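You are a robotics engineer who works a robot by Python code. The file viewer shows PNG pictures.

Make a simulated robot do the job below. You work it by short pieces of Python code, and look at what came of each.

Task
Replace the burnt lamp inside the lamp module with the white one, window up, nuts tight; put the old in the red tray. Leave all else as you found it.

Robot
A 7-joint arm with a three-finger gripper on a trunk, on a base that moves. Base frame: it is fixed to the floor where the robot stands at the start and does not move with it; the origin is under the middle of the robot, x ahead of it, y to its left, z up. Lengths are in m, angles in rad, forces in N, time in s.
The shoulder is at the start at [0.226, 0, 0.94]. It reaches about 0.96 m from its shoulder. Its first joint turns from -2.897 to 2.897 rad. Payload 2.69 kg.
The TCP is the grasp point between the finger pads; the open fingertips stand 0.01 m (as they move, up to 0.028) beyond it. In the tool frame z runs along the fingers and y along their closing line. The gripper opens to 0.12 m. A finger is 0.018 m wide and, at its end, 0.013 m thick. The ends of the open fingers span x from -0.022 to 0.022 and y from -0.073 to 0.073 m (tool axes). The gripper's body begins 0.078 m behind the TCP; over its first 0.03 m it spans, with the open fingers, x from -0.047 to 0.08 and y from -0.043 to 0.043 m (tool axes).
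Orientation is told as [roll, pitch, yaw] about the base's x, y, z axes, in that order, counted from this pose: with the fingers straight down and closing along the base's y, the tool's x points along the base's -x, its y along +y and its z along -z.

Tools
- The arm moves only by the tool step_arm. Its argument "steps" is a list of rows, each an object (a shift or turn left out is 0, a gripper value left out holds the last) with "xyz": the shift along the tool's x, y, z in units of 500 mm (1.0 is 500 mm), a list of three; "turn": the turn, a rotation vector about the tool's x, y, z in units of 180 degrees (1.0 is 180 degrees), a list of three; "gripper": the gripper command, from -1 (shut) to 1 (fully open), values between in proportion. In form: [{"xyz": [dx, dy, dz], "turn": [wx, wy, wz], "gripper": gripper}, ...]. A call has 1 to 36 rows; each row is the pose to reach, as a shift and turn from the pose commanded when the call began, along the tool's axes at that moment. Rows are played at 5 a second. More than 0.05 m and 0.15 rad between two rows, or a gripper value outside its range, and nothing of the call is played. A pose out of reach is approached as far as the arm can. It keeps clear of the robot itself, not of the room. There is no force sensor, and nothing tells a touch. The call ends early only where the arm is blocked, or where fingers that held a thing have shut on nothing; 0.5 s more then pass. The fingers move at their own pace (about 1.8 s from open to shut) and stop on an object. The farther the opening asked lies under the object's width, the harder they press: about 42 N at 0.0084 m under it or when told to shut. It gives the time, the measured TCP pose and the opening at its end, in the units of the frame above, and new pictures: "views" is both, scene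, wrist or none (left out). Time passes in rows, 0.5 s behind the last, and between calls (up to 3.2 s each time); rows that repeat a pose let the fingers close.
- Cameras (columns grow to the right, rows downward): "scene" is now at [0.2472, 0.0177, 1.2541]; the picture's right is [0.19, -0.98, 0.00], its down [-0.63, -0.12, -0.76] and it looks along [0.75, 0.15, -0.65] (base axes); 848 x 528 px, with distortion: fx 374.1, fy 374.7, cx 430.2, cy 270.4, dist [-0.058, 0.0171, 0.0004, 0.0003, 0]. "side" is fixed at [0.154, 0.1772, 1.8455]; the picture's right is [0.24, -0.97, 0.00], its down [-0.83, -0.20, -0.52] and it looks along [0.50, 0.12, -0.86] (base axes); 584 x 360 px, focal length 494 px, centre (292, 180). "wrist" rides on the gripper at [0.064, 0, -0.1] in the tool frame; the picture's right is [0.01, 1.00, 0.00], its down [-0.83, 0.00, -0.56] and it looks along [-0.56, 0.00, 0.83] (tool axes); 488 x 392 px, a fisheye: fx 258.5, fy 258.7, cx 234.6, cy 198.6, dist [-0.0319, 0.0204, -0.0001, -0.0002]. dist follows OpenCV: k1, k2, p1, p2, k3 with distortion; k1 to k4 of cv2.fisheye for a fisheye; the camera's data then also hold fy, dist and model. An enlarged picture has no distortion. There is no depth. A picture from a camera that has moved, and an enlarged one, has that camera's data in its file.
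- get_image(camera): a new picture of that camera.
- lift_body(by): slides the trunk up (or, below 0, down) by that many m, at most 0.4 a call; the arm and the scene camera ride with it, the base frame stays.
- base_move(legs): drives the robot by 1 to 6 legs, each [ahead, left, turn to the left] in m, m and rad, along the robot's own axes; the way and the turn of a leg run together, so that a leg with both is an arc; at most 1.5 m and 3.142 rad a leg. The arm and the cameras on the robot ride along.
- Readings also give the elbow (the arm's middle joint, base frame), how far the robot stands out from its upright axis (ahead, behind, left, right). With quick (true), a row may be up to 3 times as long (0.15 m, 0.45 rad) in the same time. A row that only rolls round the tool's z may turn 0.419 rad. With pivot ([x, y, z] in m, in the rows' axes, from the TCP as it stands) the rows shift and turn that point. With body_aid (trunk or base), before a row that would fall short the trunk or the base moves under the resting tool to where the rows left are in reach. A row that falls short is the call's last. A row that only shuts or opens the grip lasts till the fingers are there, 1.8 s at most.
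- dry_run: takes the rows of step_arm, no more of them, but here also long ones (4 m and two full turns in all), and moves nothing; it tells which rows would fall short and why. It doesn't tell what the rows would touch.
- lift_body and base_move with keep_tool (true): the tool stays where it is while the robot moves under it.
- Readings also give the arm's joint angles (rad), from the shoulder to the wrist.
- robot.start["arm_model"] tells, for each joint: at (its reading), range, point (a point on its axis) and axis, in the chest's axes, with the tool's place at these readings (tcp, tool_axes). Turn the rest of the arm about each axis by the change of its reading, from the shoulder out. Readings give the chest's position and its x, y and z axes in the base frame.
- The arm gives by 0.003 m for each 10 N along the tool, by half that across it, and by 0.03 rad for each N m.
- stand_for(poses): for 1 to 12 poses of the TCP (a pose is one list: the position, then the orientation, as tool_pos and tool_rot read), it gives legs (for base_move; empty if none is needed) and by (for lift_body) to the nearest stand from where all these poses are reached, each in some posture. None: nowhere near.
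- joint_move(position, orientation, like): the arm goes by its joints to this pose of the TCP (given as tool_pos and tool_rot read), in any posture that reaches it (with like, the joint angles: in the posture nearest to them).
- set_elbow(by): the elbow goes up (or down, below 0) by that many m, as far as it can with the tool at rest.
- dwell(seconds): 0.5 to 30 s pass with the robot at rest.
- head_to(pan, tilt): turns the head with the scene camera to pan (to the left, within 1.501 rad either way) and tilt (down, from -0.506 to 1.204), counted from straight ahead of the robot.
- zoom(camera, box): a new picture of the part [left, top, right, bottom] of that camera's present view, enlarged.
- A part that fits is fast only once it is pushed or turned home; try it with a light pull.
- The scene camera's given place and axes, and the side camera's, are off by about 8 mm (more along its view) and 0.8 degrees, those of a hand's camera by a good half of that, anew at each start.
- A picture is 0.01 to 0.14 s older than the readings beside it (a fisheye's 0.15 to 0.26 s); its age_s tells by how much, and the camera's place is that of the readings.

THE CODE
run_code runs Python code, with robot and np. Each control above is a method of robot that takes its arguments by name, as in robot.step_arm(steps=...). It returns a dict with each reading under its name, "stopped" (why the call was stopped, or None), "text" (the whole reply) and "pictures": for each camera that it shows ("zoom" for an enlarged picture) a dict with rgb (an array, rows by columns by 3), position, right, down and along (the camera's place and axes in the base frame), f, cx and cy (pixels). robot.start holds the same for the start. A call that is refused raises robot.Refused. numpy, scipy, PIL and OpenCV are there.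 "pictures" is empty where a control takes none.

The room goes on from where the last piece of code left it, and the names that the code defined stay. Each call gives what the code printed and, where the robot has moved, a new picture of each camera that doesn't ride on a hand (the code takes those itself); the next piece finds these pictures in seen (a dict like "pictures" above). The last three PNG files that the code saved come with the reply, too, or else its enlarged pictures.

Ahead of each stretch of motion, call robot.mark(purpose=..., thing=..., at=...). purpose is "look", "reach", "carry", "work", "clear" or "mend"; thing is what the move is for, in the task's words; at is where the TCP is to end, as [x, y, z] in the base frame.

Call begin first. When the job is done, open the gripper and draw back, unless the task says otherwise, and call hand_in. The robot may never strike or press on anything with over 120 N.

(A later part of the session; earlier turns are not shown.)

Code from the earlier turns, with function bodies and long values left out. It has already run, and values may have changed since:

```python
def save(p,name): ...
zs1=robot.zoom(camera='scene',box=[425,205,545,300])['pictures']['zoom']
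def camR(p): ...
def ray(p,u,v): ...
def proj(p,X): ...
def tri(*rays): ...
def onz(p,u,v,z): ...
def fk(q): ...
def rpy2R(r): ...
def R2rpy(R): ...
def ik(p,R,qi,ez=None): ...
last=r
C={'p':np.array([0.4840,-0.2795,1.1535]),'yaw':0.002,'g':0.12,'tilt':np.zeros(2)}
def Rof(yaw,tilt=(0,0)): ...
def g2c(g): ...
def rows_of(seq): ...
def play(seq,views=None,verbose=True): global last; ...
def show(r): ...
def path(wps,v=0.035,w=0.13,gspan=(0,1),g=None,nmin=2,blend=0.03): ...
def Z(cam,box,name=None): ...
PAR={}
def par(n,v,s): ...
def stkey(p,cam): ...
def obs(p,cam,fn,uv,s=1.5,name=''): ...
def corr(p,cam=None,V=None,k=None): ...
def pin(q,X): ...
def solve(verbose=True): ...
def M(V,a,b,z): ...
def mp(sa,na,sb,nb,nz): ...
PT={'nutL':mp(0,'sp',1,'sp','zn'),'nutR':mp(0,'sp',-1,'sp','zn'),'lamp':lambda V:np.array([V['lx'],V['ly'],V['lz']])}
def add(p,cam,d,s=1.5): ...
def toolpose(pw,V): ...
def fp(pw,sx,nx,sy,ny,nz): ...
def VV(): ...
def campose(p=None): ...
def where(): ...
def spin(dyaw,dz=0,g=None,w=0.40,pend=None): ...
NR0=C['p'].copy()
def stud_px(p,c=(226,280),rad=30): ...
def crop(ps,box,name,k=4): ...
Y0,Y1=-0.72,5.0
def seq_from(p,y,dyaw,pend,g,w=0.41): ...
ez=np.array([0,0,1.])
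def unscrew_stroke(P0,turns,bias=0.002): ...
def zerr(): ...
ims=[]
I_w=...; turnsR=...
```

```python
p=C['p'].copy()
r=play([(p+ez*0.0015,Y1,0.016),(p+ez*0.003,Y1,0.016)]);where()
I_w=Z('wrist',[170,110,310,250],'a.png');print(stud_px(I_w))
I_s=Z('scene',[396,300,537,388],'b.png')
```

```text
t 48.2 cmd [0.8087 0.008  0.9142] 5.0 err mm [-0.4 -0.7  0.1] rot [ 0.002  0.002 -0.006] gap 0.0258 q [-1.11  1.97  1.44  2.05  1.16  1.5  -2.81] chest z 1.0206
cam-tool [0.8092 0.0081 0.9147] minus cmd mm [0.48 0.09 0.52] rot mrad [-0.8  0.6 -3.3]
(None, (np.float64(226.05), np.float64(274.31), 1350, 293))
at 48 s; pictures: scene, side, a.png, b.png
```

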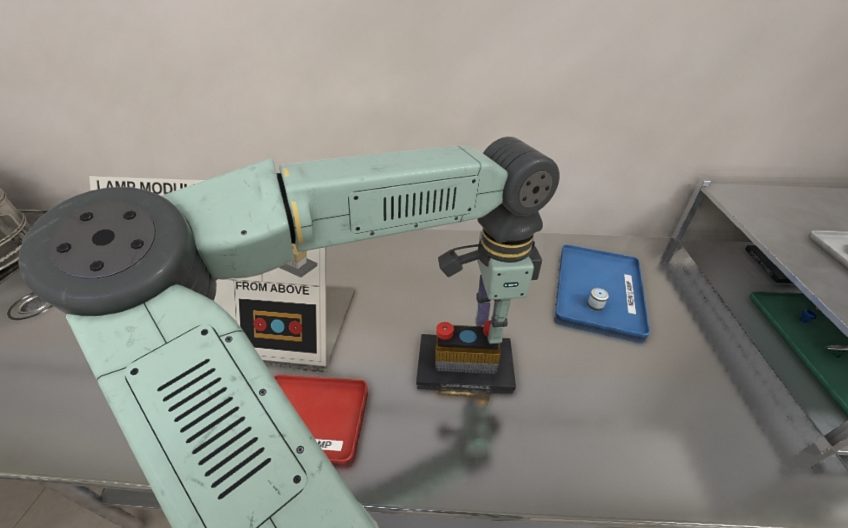

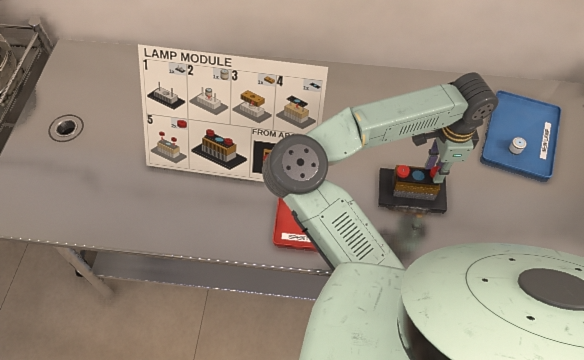

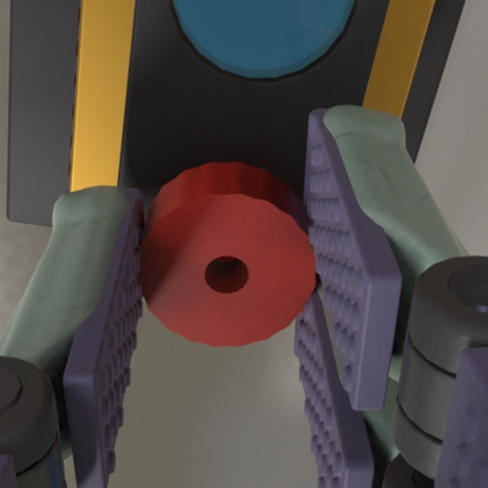

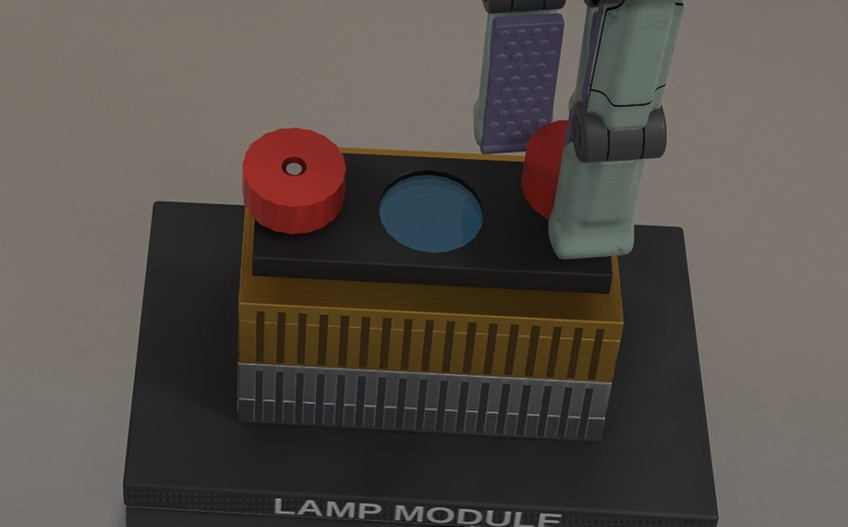

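```python
PKR=np.array([0.695,-0.02,0.8338])
robot.mark(purpose='carry',thing='right nut',at=PKR.tolist())
p=C['p'].copy()
seq=path([((p[0],p[1],0.945),4.7),((PKR[0]+0.005,PKR[1],0.935),3.4),((PKR[0],PKR[1],0.845),2.25)],w=0.145,v=0.03,blend=0.04)
seq+=[(PKR+ez*0.004,2.2,0.016),(PKR,2.2,0.016)]
for s in seq:print(s[0],round(s[1],2))
r=play(seq);where()
J_w=Z('wrist',[170,110,310,250],'a.png');print(stud_px(J_w))
uv=proj(seen['scene'],PKR-[0,0,0.02])[0]
J_s=Z('scene',[uv[0]-70,uv[1]-44,uv[0]+71,uv[1]+44],'b.png')
J_s2=Z('scene',[396,300,537,388],'c.png')
```

```text
[0.8087 0.008  0.92  ] 4.94
[0.8085 0.008  0.9314] 4.83
[0.803  0.0065 0.9386] 4.69
[0.794  0.0042 0.9414] 4.55
[0.7836 0.0015 0.9421] 4.4
[ 0.7721 -0.0014  0.9416] 4.26
[ 0.7603 -0.0045  0.9405] 4.12
[ 0.7485 -0.0075  0.9395] 3.98
[ 0.7367 -0.0105  0.9383] 3.84
[ 0.726  -0.0133  0.9361] 3.7
[ 0.7173 -0.0155  0.9323] 3.55
[ 0.7102 -0.0172  0.9269] 3.41
[ 0.7048 -0.0186  0.9201] 3.27
[ 0.701  -0.0194  0.9119] 3.13
[ 0.6986 -0.0199  0.9024] 2.99
[ 0.6976 -0.02    0.8916] 2.85
[ 0.697  -0.02    0.8805] 2.7
[ 0.6964 -0.02    0.8694] 2.56
[ 0.6957 -0.02    0.8583] 2.42
[ 0.6952 -0.02    0.8494] 2.31
[ 0.695 -0.02   0.845] 2.25
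[ 0.695  -0.02    0.8378] 2.2
[ 0.695  -0.02    0.8338] 2.2
t 53.1 cmd [ 0.695  -0.02    0.8338] 2.2 err mm [-0.4  0.7  0.5] rot [-0.001  0.001  0.001] gap 0.0258 q [-1.15  1.55  1.39  2.47  1.44  1.7  -0.38] chest z 1.0203
cam-tool [ 0.6947 -0.0217  0.8344] minus cmd mm [-0.32 -1.74  0.6 ] rot mrad [1.  1.3 0.5]
(None, (np.float64(226.21), np.float64(274.17), 1331, 293))
at 53 s; pictures: scene, side, a.png, b.png, c.png
```

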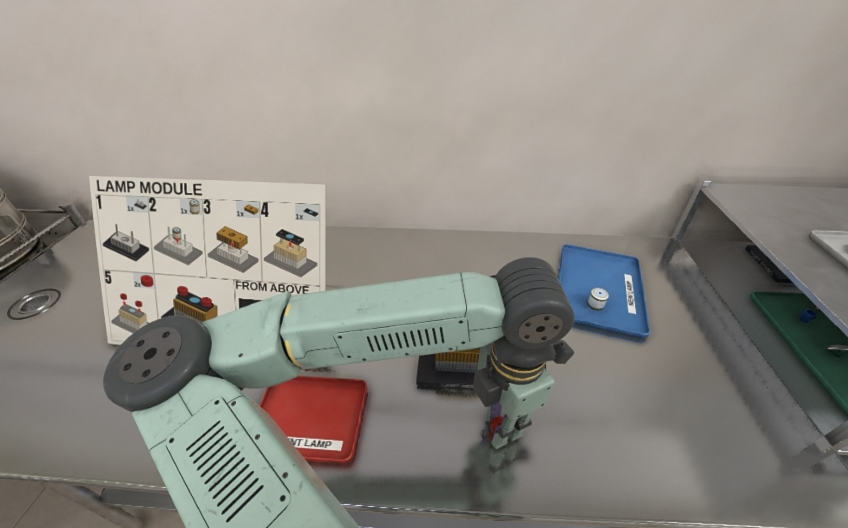

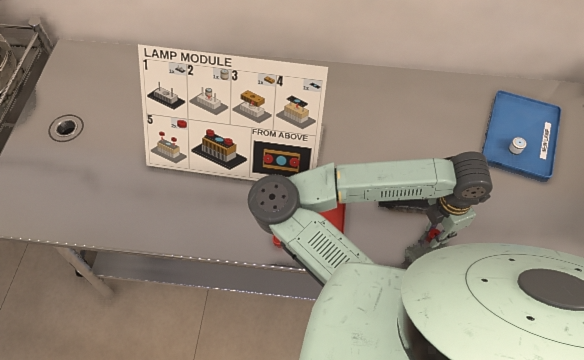

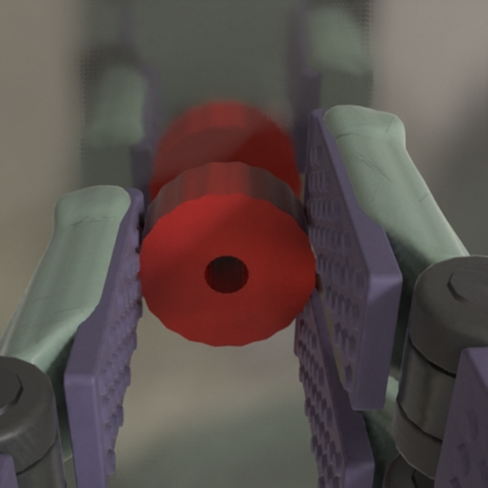

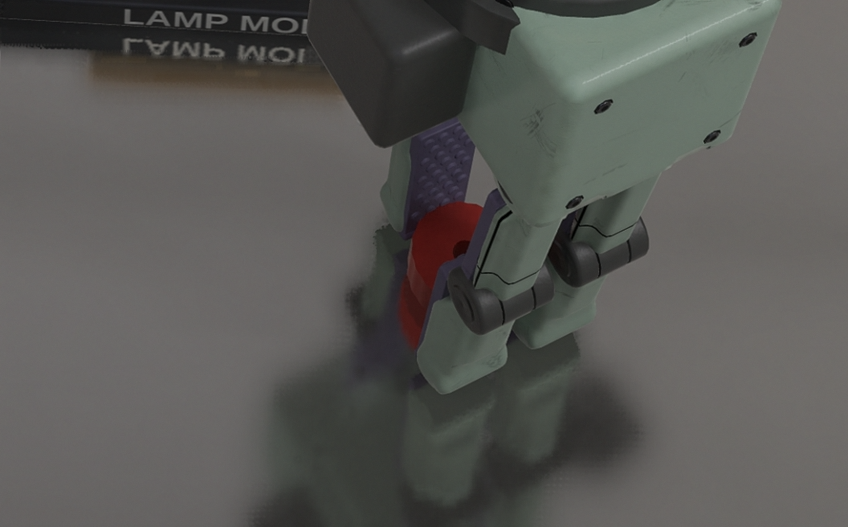

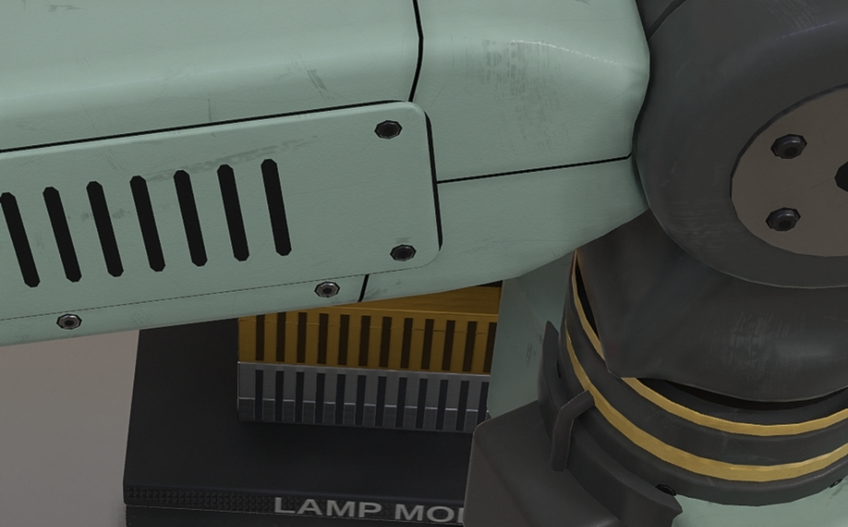

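```python
V=VV();q=corr(J_w);t,R=toolpose(J_w,{})
print(J_w['f'])
for z in (0.0146,0.02,0.025,0.0305,0.035,0.04,0.046,0.05,0.055,0.06):
    print(z,proj(q,t+R@np.array([0.0136+0.001,0,z])),proj(q,t+R@np.array([0.001,0,z])))
crop([J_w],[120,70,330,230],'a.png')
crop([J_s],[330,170,560,420],'b.png',3)
crop([zs1],[230,80,450,230],'c.png',4)
```

```text
837.6
0.0146 [[225.6425 191.6993]] [[224.6179 274.4833]]
0.02 [[225.471  175.4378]] [[224.4919 256.3116]]
0.025 [[225.3231 161.4102]] [[224.3827 240.5711]]
0.0305 [[225.1712 147.0079]] [[224.2701 224.3469]]
0.035 [[225.0546 135.9511]] [[224.1834 211.8477]]
0.04 [[224.9324 124.3641]] [[224.0923 198.7083]]
0.046 [[224.7951 111.3434]] [[223.9895 183.8928]]
0.05 [[224.7087 103.153 ]] [[223.9247 174.546 ]]
0.055 [[224.6061  93.4209]] [[223.8475 163.4124]]
0.06 [[224.5089  84.209 ]] [[223.7742 152.8462]]
at 53 s; pictures: a.png, b.png, c.png
```

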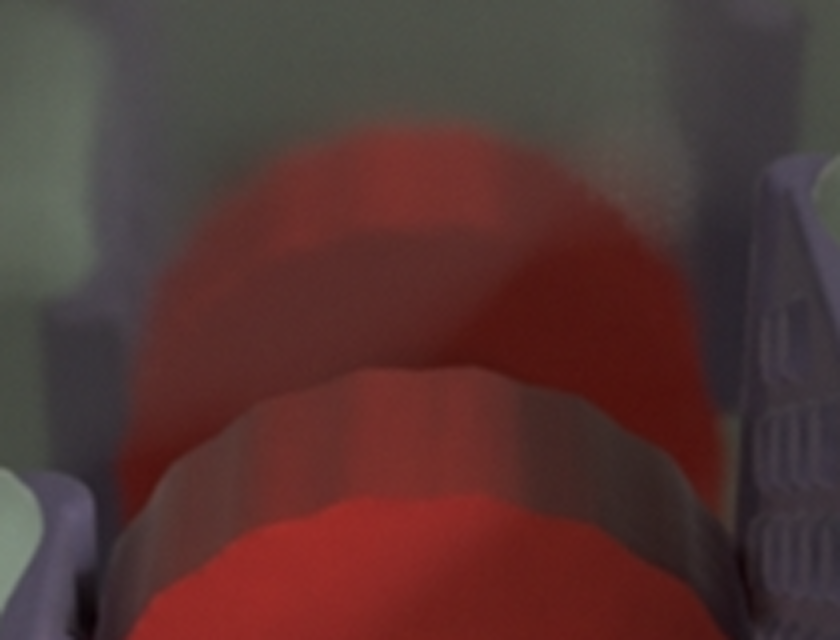

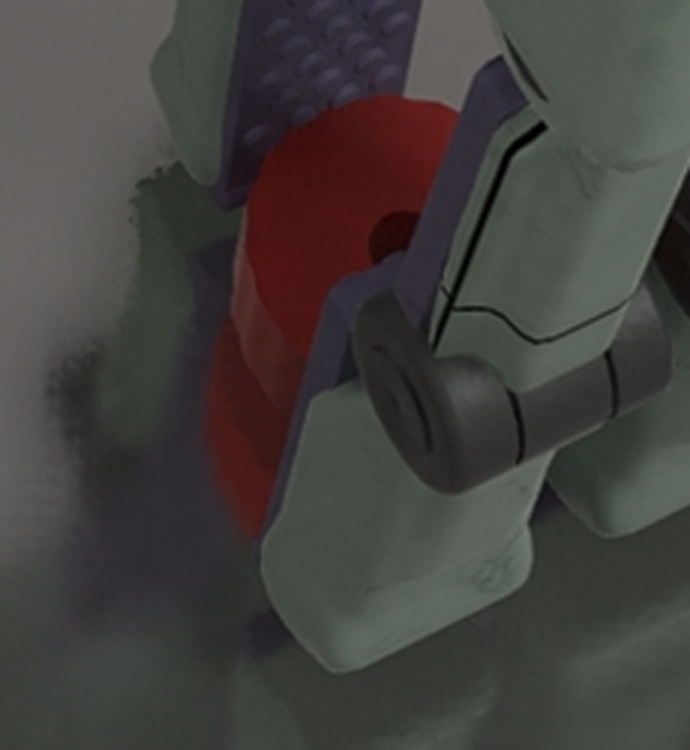

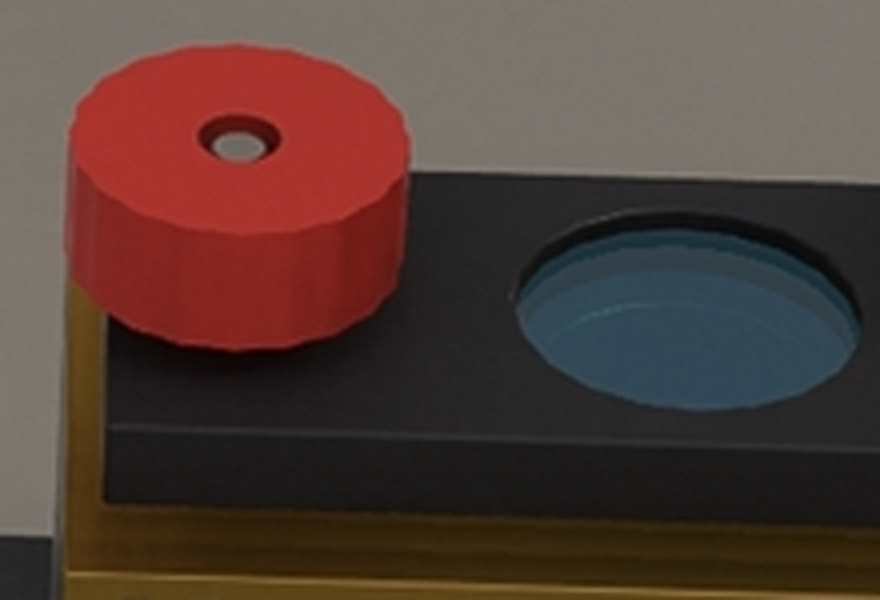

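```python
PKR[2]-=0.0025
r=play([(PKR,2.2,0.016)]);where()
J_w=Z('wrist',[170,110,310,250]);print(stud_px(J_w))
crop([J_w],[120,70,330,230],'a.png')
```

```text
t 53.7 cmd [ 0.695  -0.02    0.8313] 2.2 err mm [0.4 0.4 0.2] rot [-0.    -0.001  0.001] gap 0.0258 q [-1.15  1.55  1.4   2.47  1.45  1.7  -0.38] chest z 1.0204
cam-tool [ 0.6962 -0.0203  0.8317] minus cmd mm [ 1.25 -0.32  0.37] rot mrad [ 1.8 -0.7 -0.5]
(None, (np.float64(226.16), np.float64(274.14), 1327, 293))
at 54 s; pictures: scene, side, a.png
```

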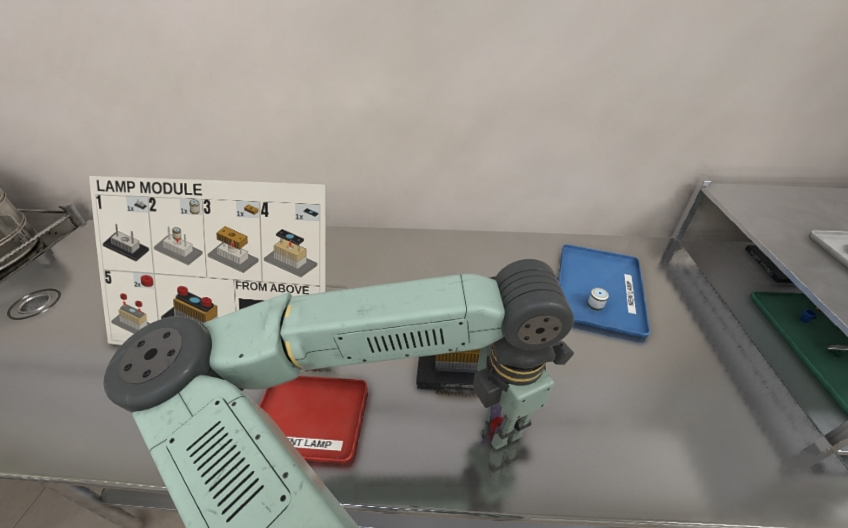

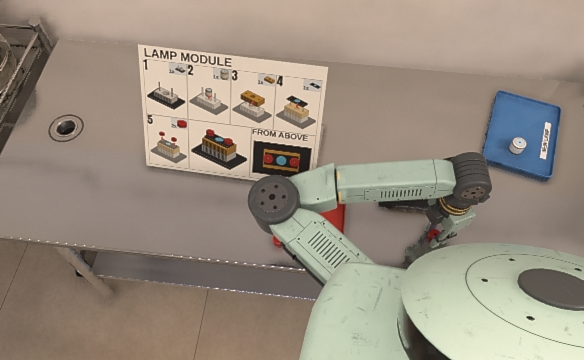

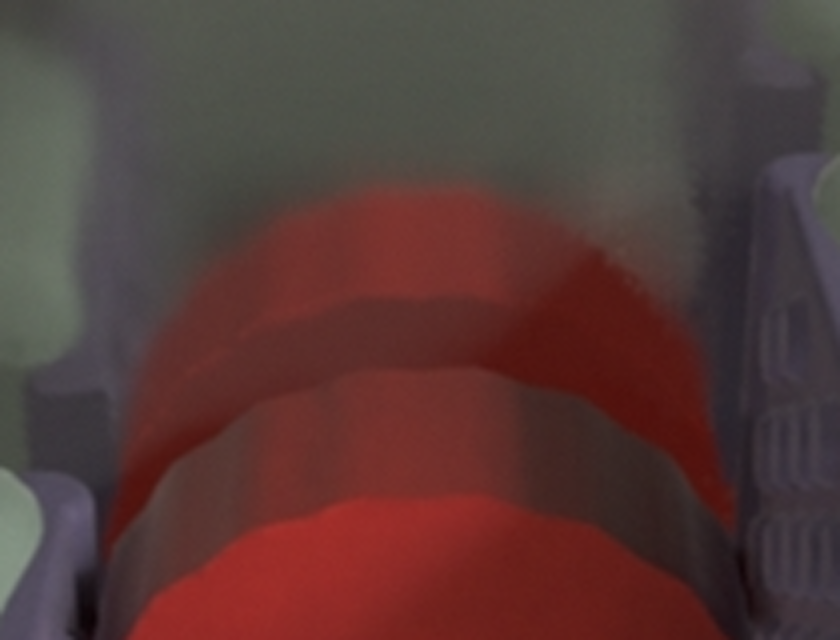

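```python
robot.mark(purpose='clear',thing='right nut',at=(PKR+ez*0.04).tolist())
r=play([(PKR,2.2,0.044)]);where()
K_w=Z('wrist',[170,110,310,250],'a.png');print(stud_px(K_w))
V=VV();NL0=NR0+PT['nutL'](V)-PT['nutR'](V);print(NL0)
ch=np.array(last['chest position']);print(ik(NL0-ch,Rof(-0.55),np.array([-1.06,1.7,1.32,2.06,1.33,1.73,2.83]),0.05))
```

```text
t 54.5 cmd [ 0.695  -0.02    0.8313] 2.2 err mm [-0.5 -0.6 -1. ] rot [-0.    -0.001  0.001] gap 0.0439 q [-1.16  1.55  1.4   2.47  1.45  1.7  -0.38] chest z 1.0203
cam-tool [ 0.6948 -0.0215  0.8313] minus cmd mm [-0.17 -1.5   0.01] rot mrad [ 0.3 -0.1  0.5]
(None, (np.float64(226.35), np.float64(277.96), 1345, 297))
[0.7981 0.0815 0.9047]
(array([-1.2411,  1.6846,  1.3085,  2.0681,  1.3427,  1.7438,  2.8297]), np.float64(5.204826014430315e-07), array([0.2476, 0.3264, 0.05  ]))
at 55 s; pictures: scene, side, a.png
```

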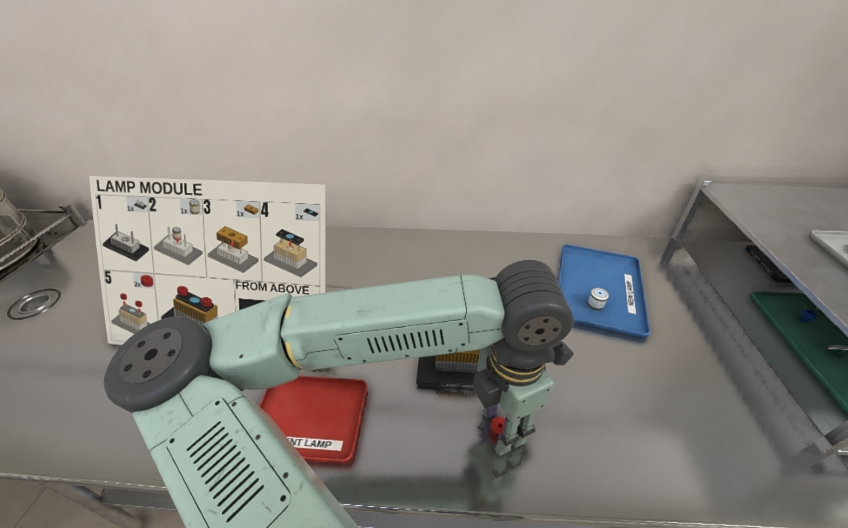

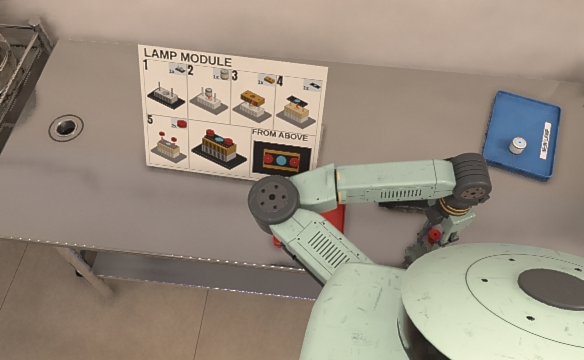

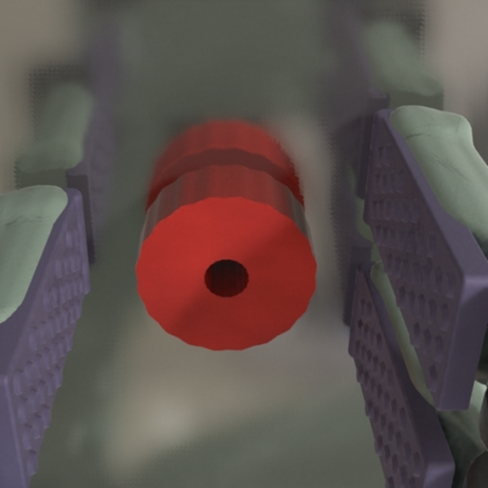

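```python
Y0L,Y1L=-0.55,5.17
robot.mark(purpose='reach',thing='left nut',at=NL0.tolist())
p=C['p'].copy()
seq=path([((p[0],p[1],0.945),1.5),((NL0[0],NL0[1],0.955),-0.25),(NL0,Y0L)],w=0.145,v=0.03,blend=0.04)
r=play(seq);where()
L_w=Z('wrist',[170,110,310,250],'a.png');print(stud_px(L_w))
L_s=Z('scene',[396,300,537,388],'b.png')
L_s2=Z('scene',[430,385,571,473],'c.png')
```

```text
t 59.1 cmd [0.7981 0.0815 0.9047] -0.55 err mm [ 0.5 -0.  -0.8] rot [-0.002  0.002 -0.005] gap 0.0439 q [-1.25  1.7   1.32  2.07  1.33  1.72  2.84] chest z 1.0206
cam-tool [0.7994 0.0806 0.9046] minus cmd mm [ 1.31 -0.98 -0.07] rot mrad [-3.5  2.2 -6.8]
((np.float64(224.94), np.float64(270.22), 476, 281), (np.float64(224.8), np.float64(272.93), 1313, 291))
at 59 s; pictures: scene, side, a.png, b.png, c.png
```

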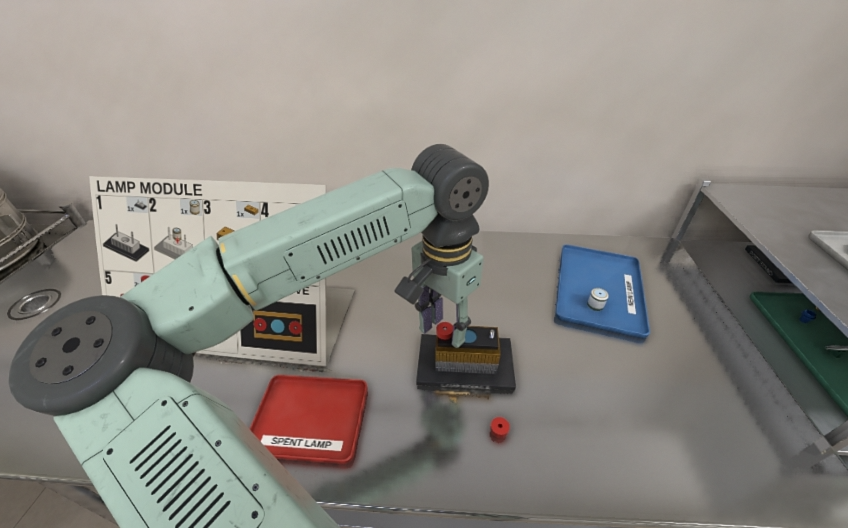

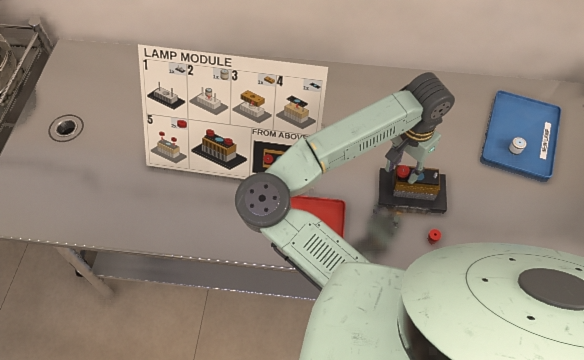

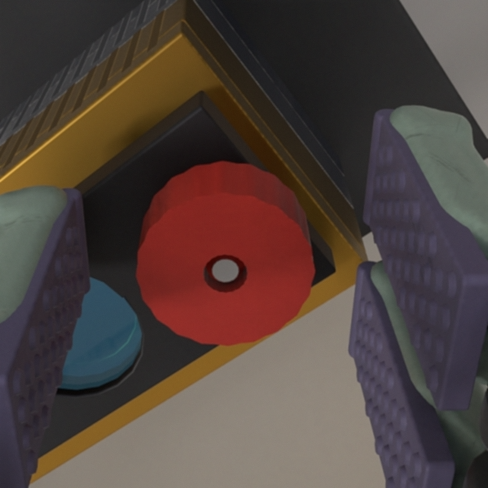

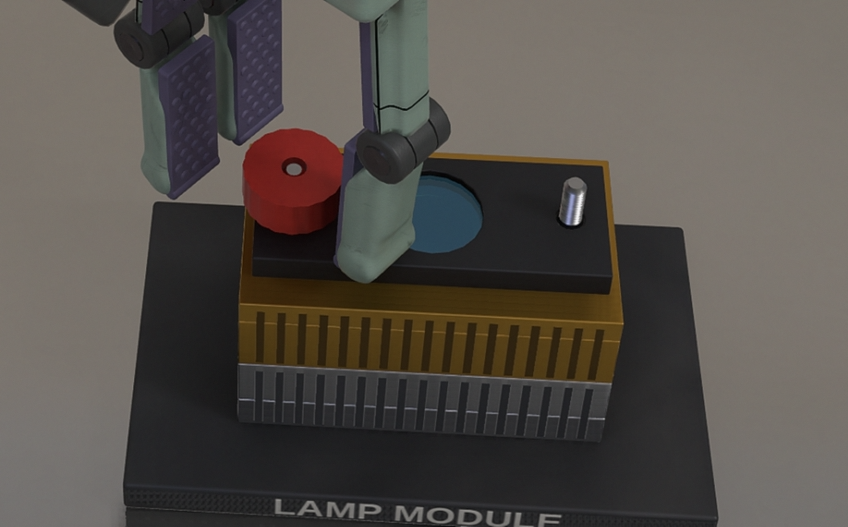

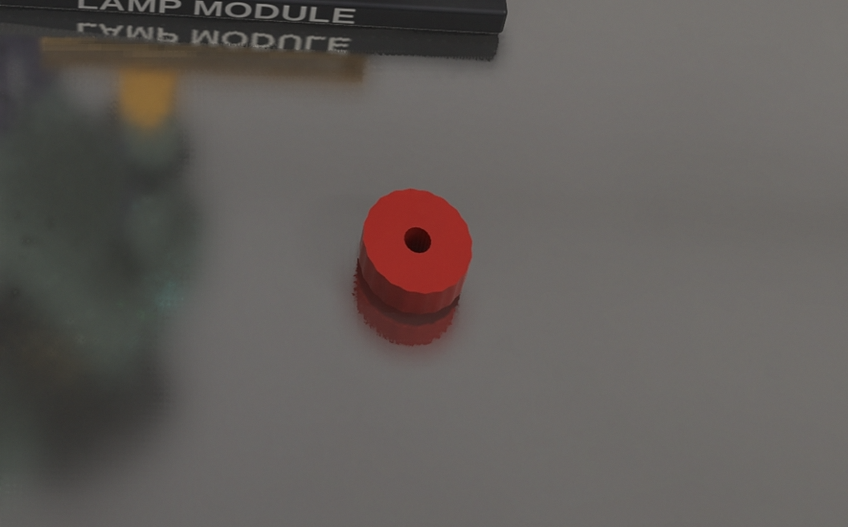

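```python
NL0=NL0+Rof(C['yaw'])@np.array([0.0006,-0.0001,0])
robot.mark(purpose='work',thing='left nut',at=(NL0+ez*0.006).tolist())
Y0R,Y1R=Y0,Y1;Y0,Y1=Y0L,Y1L
r=play([(NL0,Y0,0.016),(NL0,Y0,0.016)]+seq_from(NL0,Y0,Y1-Y0,NL0+ez*0.001,0.016));where()
turnsL=(Y1-Y0)/2/np.pi
I_w=Z('wrist',[170,110,310,250]);sp=stud_px(I_w);print(sp);ims=[I_w]
if not last['stopped'] and sp[1][1]-sp[0][1]>5:
    for i in range(3):
        turnsL=unscrew_stroke(NL0,turnsL,bias=0.0003)
        I_w=Z('wrist',[170,110,310,250]);ims.append(I_w);print(turnsL,stud_px(I_w))
        if last['stopped']:break
save(I_w,'a.png');crop(ims,[190,240,262,312],'c.png',3)
I_s=Z('scene',[396,300,537,388],'b.png')
```

```text
t 63.7 cmd [0.7975 0.0818 0.9057] 5.17 err mm [-1.   0.8 -0.9] rot [ 0.003 -0.004  0.004] gap 0.0262 q [-1.29  1.93  1.44  2.08  1.2   1.5  -2.82] chest z 1.0208
cam-tool [0.798  0.0815 0.9055] minus cmd mm [ 0.44 -0.27 -0.17] rot mrad [ 1.1 -2.4  3.4]
((np.float64(225.87), np.float64(278.24), 484, 289), (np.float64(225.67), np.float64(284.3), 1342, 303))
t 71.7 cmd [0.7975 0.0818 0.9068] 5.17 err mm [ 0.5 -0.8 -1. ] rot [ 0.003 -0.002  0.001] gap 0.0266 q [-1.29  1.92  1.44  2.08  1.2   1.51 -2.82] chest z 1.0208
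cam-tool [0.7975 0.0811 0.9058] minus cmd mm [ 0.01 -0.7  -1.03] rot mrad [ 1.1 -0.5  2.4]
1.8207325489712827 ((np.float64(225.25), np.float64(277.11), 441, 287), (np.float64(225.01), np.float64(285.6), 1367, 304))
t 80.0 cmd [0.7975 0.0818 0.9077] 5.17 err mm [ 0.5 -0.7 -1. ] rot [0.004 0.001 0.002] gap 0.0262 q [-1.3   1.98  1.47  2.07  1.17  1.46 -2.8 ] chest z 1.0217
cam-tool [0.7984 0.0809 0.9075] minus cmd mm [ 0.85 -0.82 -0.21] rot mrad [ 0.4 -0.1  4. ]
2.7310988234569242 ((np.float64(225.48), np.float64(270.37), 334, 278), (np.float64(225.02), np.float64(280.98), 1375, 300))
t 88.3 cmd [0.7975 0.0818 0.9086] 5.17 err mm [ 0.5 -0.7 -0.3] rot [ 0.008 -0.     0.003] gap 0.0265 q [-1.29  1.95  1.44  2.07  1.18  1.5  -2.82] chest z 1.0187
cam-tool [0.7968 0.0813 0.9105] minus cmd mm [-0.72 -0.46  1.85] rot mrad [3.7 1.2 1.6]
3.6414650979425653 (None, (np.float64(223.0), np.float64(284.9), 1323, 303))
at 88 s; pictures: scene, side, a.png, c.png, b.png
```

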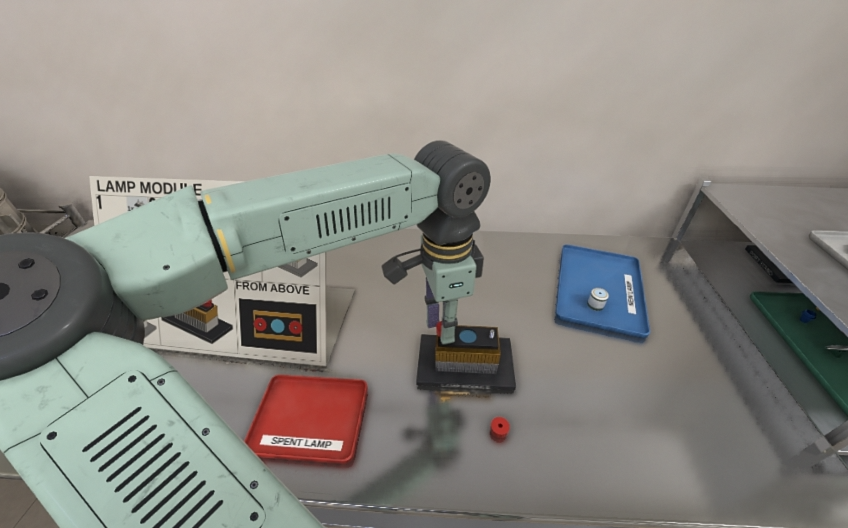

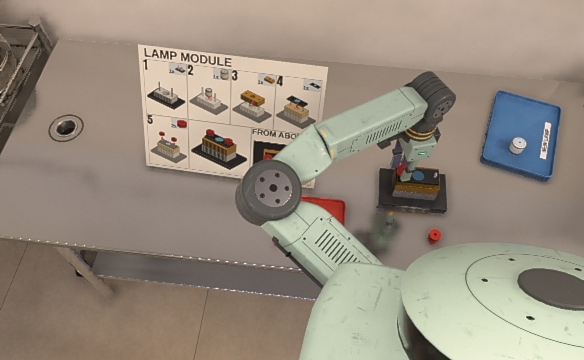

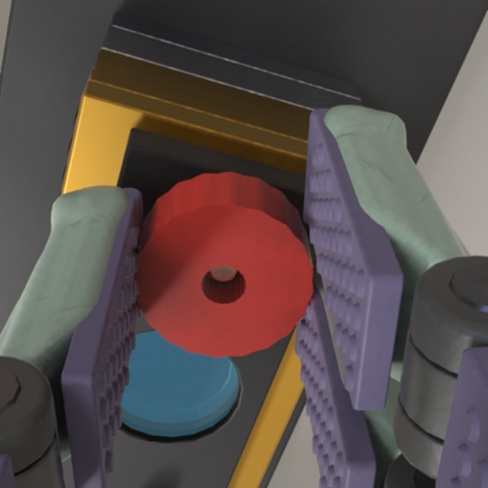

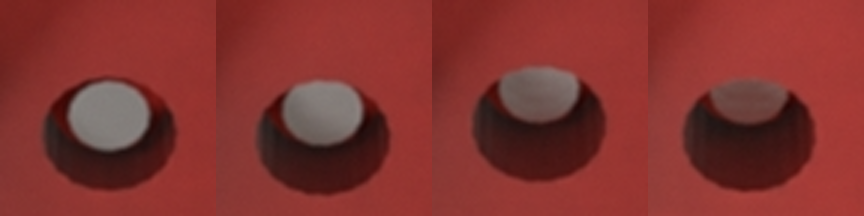

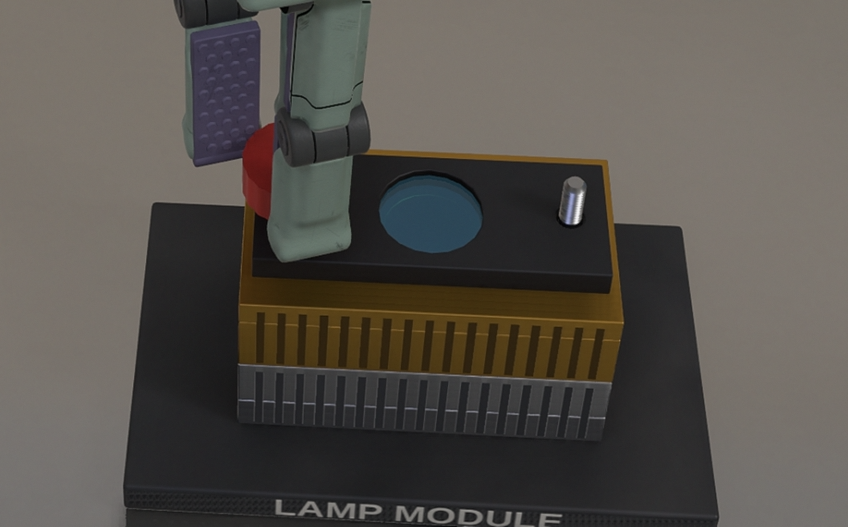

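```python
pa=NL0+ez*0.001*turnsL;dy=3.7;pb=pa+ez*(0.0006+0.002)
seq=[(C['p'],C['yaw'],0.036)]+seq_from(C['p'],C['yaw'],Y0-C['yaw'],pa,0.036)+[(pa,Y0,0.016)]+seq_from(pa,Y0,dy,pb,0.016)+[(pb+ez*0.0015,Y0+dy,0.016)]
r=play(seq);where();turnsL+=dy/2/np.pi
I_w=Z('wrist',[170,110,310,250],'a.png');print(turnsL,stud_px(I_w))
I_s=Z('scene',[396,300,537,388],'b.png');crop([I_w],[190,240,262,312],'c.png',4)
```

```text
t 95.5 cmd [0.7975 0.0818 0.9124] 3.15 err mm [ 1.5 -0.6 -1.1] rot [-0.004 -0.006  0.   ] gap 0.0259 q [-1.29  1.9   1.41  2.07  1.21  1.54 -0.81] chest z 1.0209
cam-tool [0.7981 0.0813 0.9111] minus cmd mm [ 0.61 -0.49 -1.33] rot mrad [-5.7 -5.3  0.3]
4.230338387382578 (None, (np.float64(223.3), np.float64(282.06), 1343, 301))
at 96 s; pictures: scene, side, a.png, b.png, c.png
```

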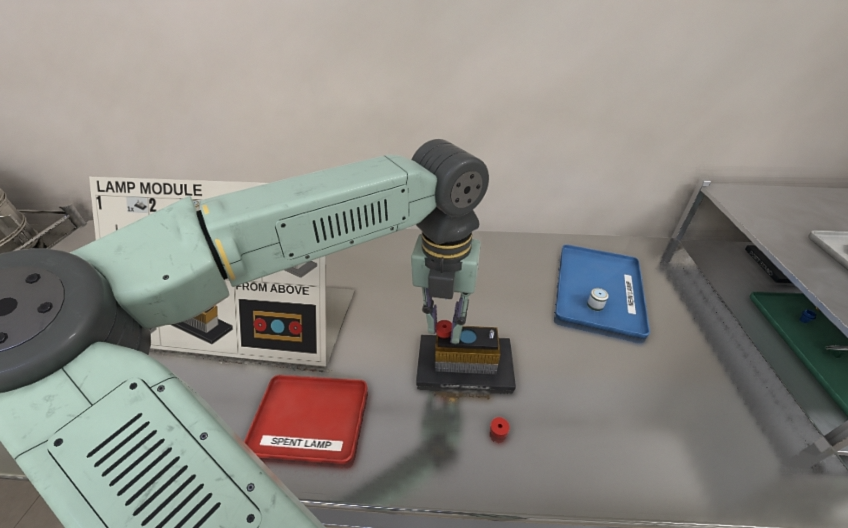

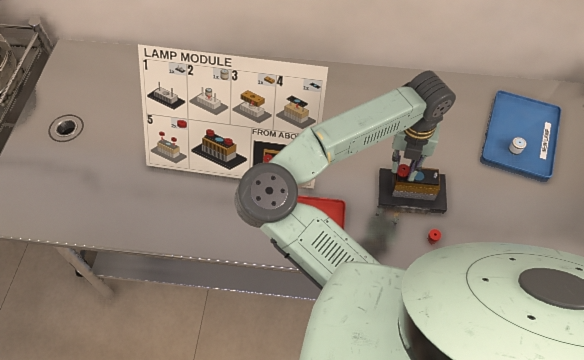

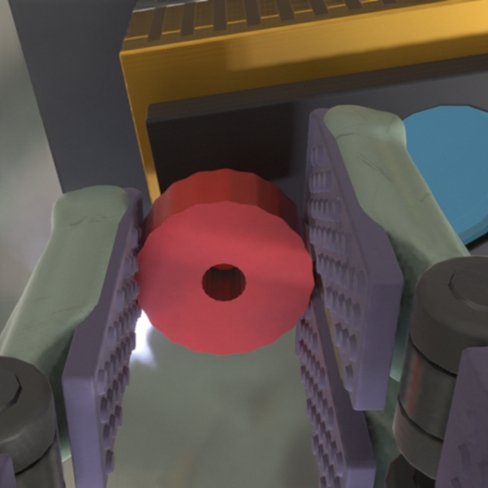

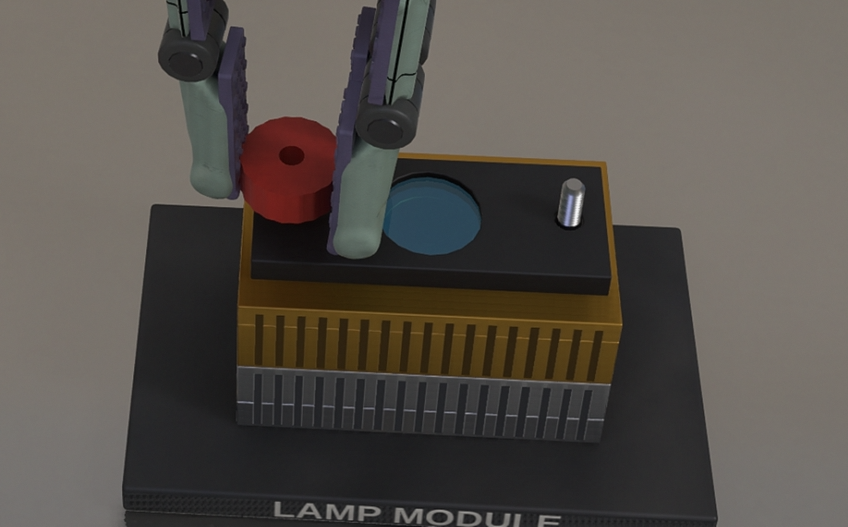

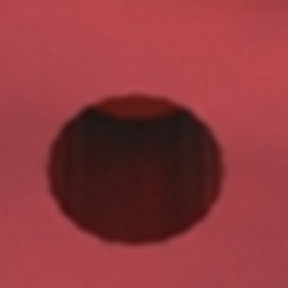

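```python
PKL=np.array([0.69,0.07,0.8313])
robot.mark(purpose='carry',thing='left nut',at=PKL.tolist())
p=C['p'].copy()
seq=path([((p[0],p[1],0.955),2.95),((PKL[0]+0.005,PKL[1],0.94),2.5),((PKL[0],PKL[1],0.842),2.3)],w=0.145,v=0.022,blend=0.04)
seq=[(p+ez*0.004,C['yaw'],0.016)]+seq+[(PKL+ez*0.004,2.3,0.016),(PKL,2.3,0.016)]
for s in seq[:5]:print(s[0],round(s[1],2))
r=play(seq);where()
J_w=Z('wrist',[170,110,310,250],'a.png');print(stud_px(J_w))
```

```text
[0.7975 0.0818 0.9164] 3.15
[0.7975 0.0818 0.9209] 3.11
[0.797  0.0817 0.9379] 3.03
[0.7816 0.0799 0.9499] 2.89
[0.7606 0.0775 0.9495] 2.79
t 99.0 cmd [0.69   0.07   0.8313] 2.3 err mm [-0.8  0.1  0.1] rot [ 0.004 -0.003 -0.003] gap 0.0259 q [-1.47  1.68  1.45  2.47  1.41  1.56 -0.15] chest z 1.021
cam-tool [0.6884 0.0693 0.8304] minus cmd mm [-1.61 -0.7  -0.91] rot mrad [ 3.9  0.2 -3.9]
(None, (np.float64(223.31), np.float64(281.99), 1331, 301))
at 99 s; pictures: scene, side, a.png
```

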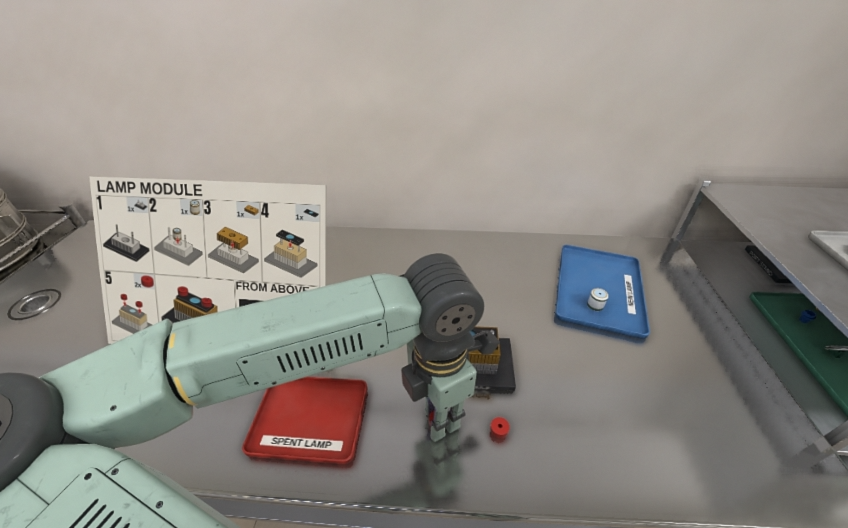

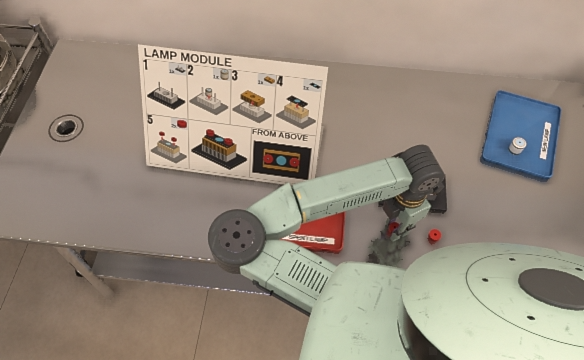

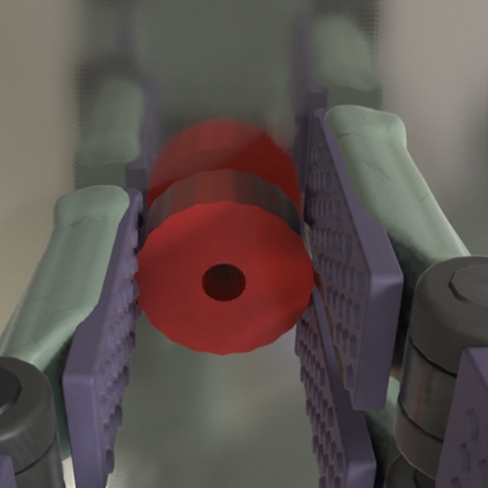

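```python
PKL[2]-=0.0006
robot.mark(purpose='clear',thing='left nut',at=(PKL+ez*0.04).tolist())
r=play([(PKL,2.3,0.016),(PKL,2.3,0.05)])
K_wL=Z('wrist',[170,110,310,250]);print(stud_px(K_wL))
CEN=(NR0+NL0)/2;YM=0.144+np.pi/2
PP=np.array([CEN[0],CEN[1],0.8965])
robot.mark(purpose='reach',thing='window plate',at=PP.tolist())
p=C['p'].copy()
seq=path([((p[0],p[1],0.95),2.2),((PP[0],PP[1],0.96),YM),(PP+ez*0.006,YM)],v=0.03,blend=0.04)+[(PP,YM,0.05)]
r=play(seq);where()
P_w=Z('wrist',[120,30,360,270],'a.png')
P_s=Z('scene',[396,290,537,378],'b.png')
P_d=Z('side',[365,150,465,220],'c.png')
```

```text
t 99.8 cmd [0.69   0.07   0.8307] 2.3 err mm [-1.3 -0.2 -0.2] rot [ 0.004 -0.003 -0.003] gap 0.0499 q [-1.48  1.68  1.45  2.47  1.41  1.56 -0.15] chest z 1.021
(None, (np.float64(224.3), np.float64(279.72), 1343, 298))
t 102.6 cmd [0.8031 0.0449 0.8965] 1.715 err mm [0.8 0.3 1. ] rot [-0.002  0.004  0.   ] gap 0.0499 q [-1.17  1.76  1.37  2.08  1.31  1.66  0.49] chest z 1.0208
cam-tool [0.8035 0.0433 0.8968] minus cmd mm [ 0.36 -1.61  0.3 ] rot mrad [ 0.9  4.3 -1.2]
at 103 s; pictures: scene, side, a.png, b.png, c.png
```

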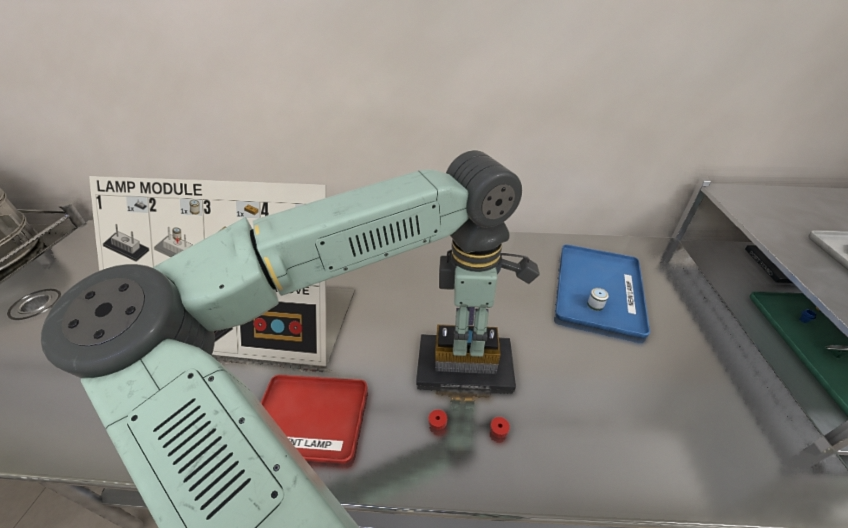

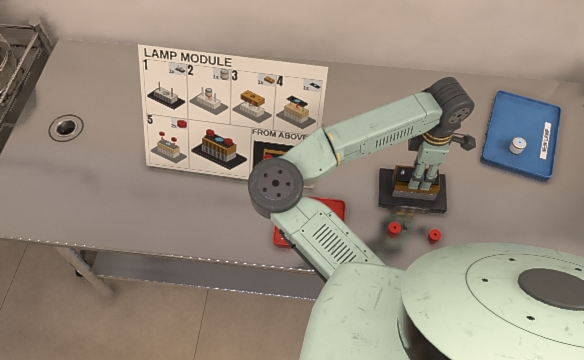

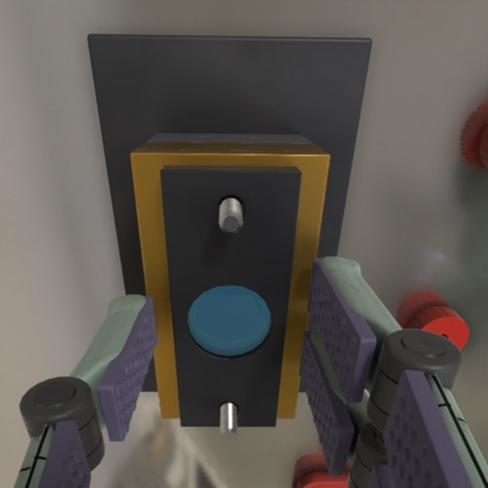

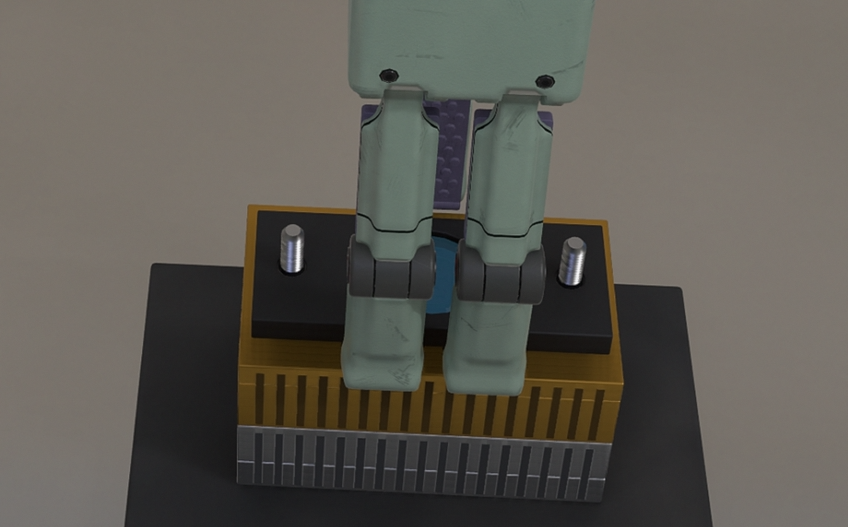

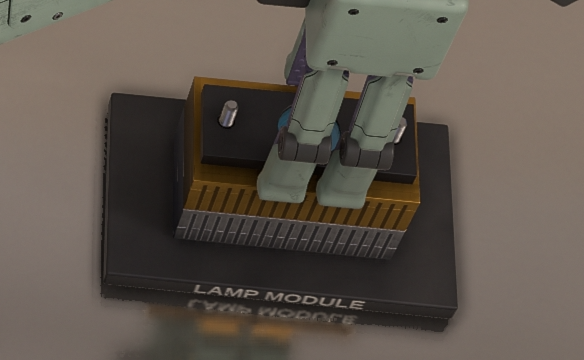

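```python
for n in PAR:
    if '[' in n: PAR[n][2]=0.0008 if n[-2]=='t' else 0.0015
par('zst',0.888,0.005)
PT['studL']=mp(0,'sp',1,'sp','zst');PT['studR']=mp(0,'sp',-1,'sp','zst')
add(P_w,'wrist',{'baseBR':(87.5,37),'baseFR':(372,40.5),'brassBR':(130.5,153),'brassFR':(330.5,154.5),'brassBL':(162,418),'brassFL':(294.5,418.5),'studR':(231,224),'plateBR':(160,170),'plateFR':(301.5,171),'plateBL':(181,426.5),'plateFL':(275.5,427)},1.0)
add(P_s,'scene',{'studL':(293,230),'studR':(575,243),'brassFL':(239,365),'brassFR':(623,383),'brassBL':(248,205),'brassBR':(607,220),'baseBL':(151,263),'baseBR':(682,287),'silvFL':(238,425),'silvFR':(613,443),'silvbFL':(237,483),'silvbFR':(603,501)},1.5)
par('fy3',0.0255,0.0005)
obs(P_s,'scene',fp(P_w,1,'fxt',-1,'fy3','fz2'),(461,209),2,'thumb')
obs(P_w,'wrist',fp(P_w,1,'fxt',-1,'fy3','fz2'),(152.5,298),1.5,'thumb')
obs(P_w,'wrist',fp(P_w,1,'fx1',1,'fy3','fz2'),(314.5,260),1.5,'A')
solve();V=VV();t,R=toolpose(P_w,V);print(t,R2rpy(R))
for n in ('studR','studL','brassFR','brassBR','brassFL','brassBL','plateFR'):print(n,(R.T@(PT[n](V)-t)*1000).round(1))
```

```text
rms 0.6031183150370462
  big side silvbFR [-3.8  0.9]
scene_t0=-5.6±1.4; scene_r0=-3.1±2.6; scene_t1=-1.1±1.9; scene_r1=-8.5±2.4; scene_t2=-4.7±2.0; scene_r2=-1.0±1.9; side_t0=1.8±3.8; side_r0=-1.2±4.0; side_t1=4.0±4.7; side_r1=-7.7±3.5; side_t2=-2.6±4.5; side_r2=-9.7±2.9; wrist_t0=-0.4±0.2; wrist_r0=-2.9±1.6; wrist_t1=-6.1±0.7; wrist_r1=3.9±1.6; wrist_t2=5.0±1.2; wrist_r2=-1.1±1.8; mx=803.6±0.5; my=43.9±0.5; myaw=142.2±2.2; zt=802.3±1.5; zb=812.0±1.5; zs=839.3±1.4; zbr=865.4±1.4; zp=873.1±1.4; zn=888.8±1.4; sp=37.2±0.1; ba=49.7±0.2; bb=79.9±0.3; ka=27.8±0.1; kb=50.2±0.2; pa=18.8±0.1; pb=47.0±0.2; lx=984.7±1.7; ly=-193.5±0.8; lz=839.2±1.8; fy=27.7±0.3; fz=26.0±1.2; fty=29.6±0.2; ftz=-20.6±1.3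; fx1=21.9±0.2; fx0=4.2±0.2; fxt=8.8±0.2; fy2=22.2±0.2; fz2=26.2±1.3; zst=887.5±1.4; fy3=25.5±0.3
[0.8033 0.0438 0.8972] [ 0.0042 -0.0014  1.7136]
studR [37.2 -0.4  9.7]
studL [-37.2  -0.4   9.8]
brassFR [50.2 27.3 31.9]
brassBR [ 50.3 -28.2  31.6]
brassFL [-50.1  27.3  32. ]
brassBL [-50.1 -28.3  31.8]
plateFR [47.  18.4 24.2]
at 103 s; pictures: none, as the robot has not moved
```

```python
PP=PP+np.array([0.0003,0,-0.0035])
r=play([(PP,YM,0.046),(PP,YM,0.030),(PP,YM,0.030)]);where()
P_w2=Z('wrist',[120,30,360,270],'a.png')
P_wn=Z('wrist',[195,95,277,177],'c.png')
P_wf=Z('wrist',[195,195,277,277])
P_s2=Z('scene',[396,290,537,378],'b.png')
```

```text
t 103.7 cmd [0.8034 0.0449 0.893 ] 1.715 err mm [ 0.2 -1.2  2.6] rot [-0.     0.002 -0.002] gap 0.0381 q [-1.17  1.75  1.37  2.08  1.31  1.65  0.49] chest z 1.0209
cam-tool [0.8038 0.0432 0.8943] minus cmd mm [ 0.41 -1.66  1.28] rot mrad [ 2.5  2.6 -2.5]
at 104 s; pictures: scene, side, a.png, c.png, b.png
```

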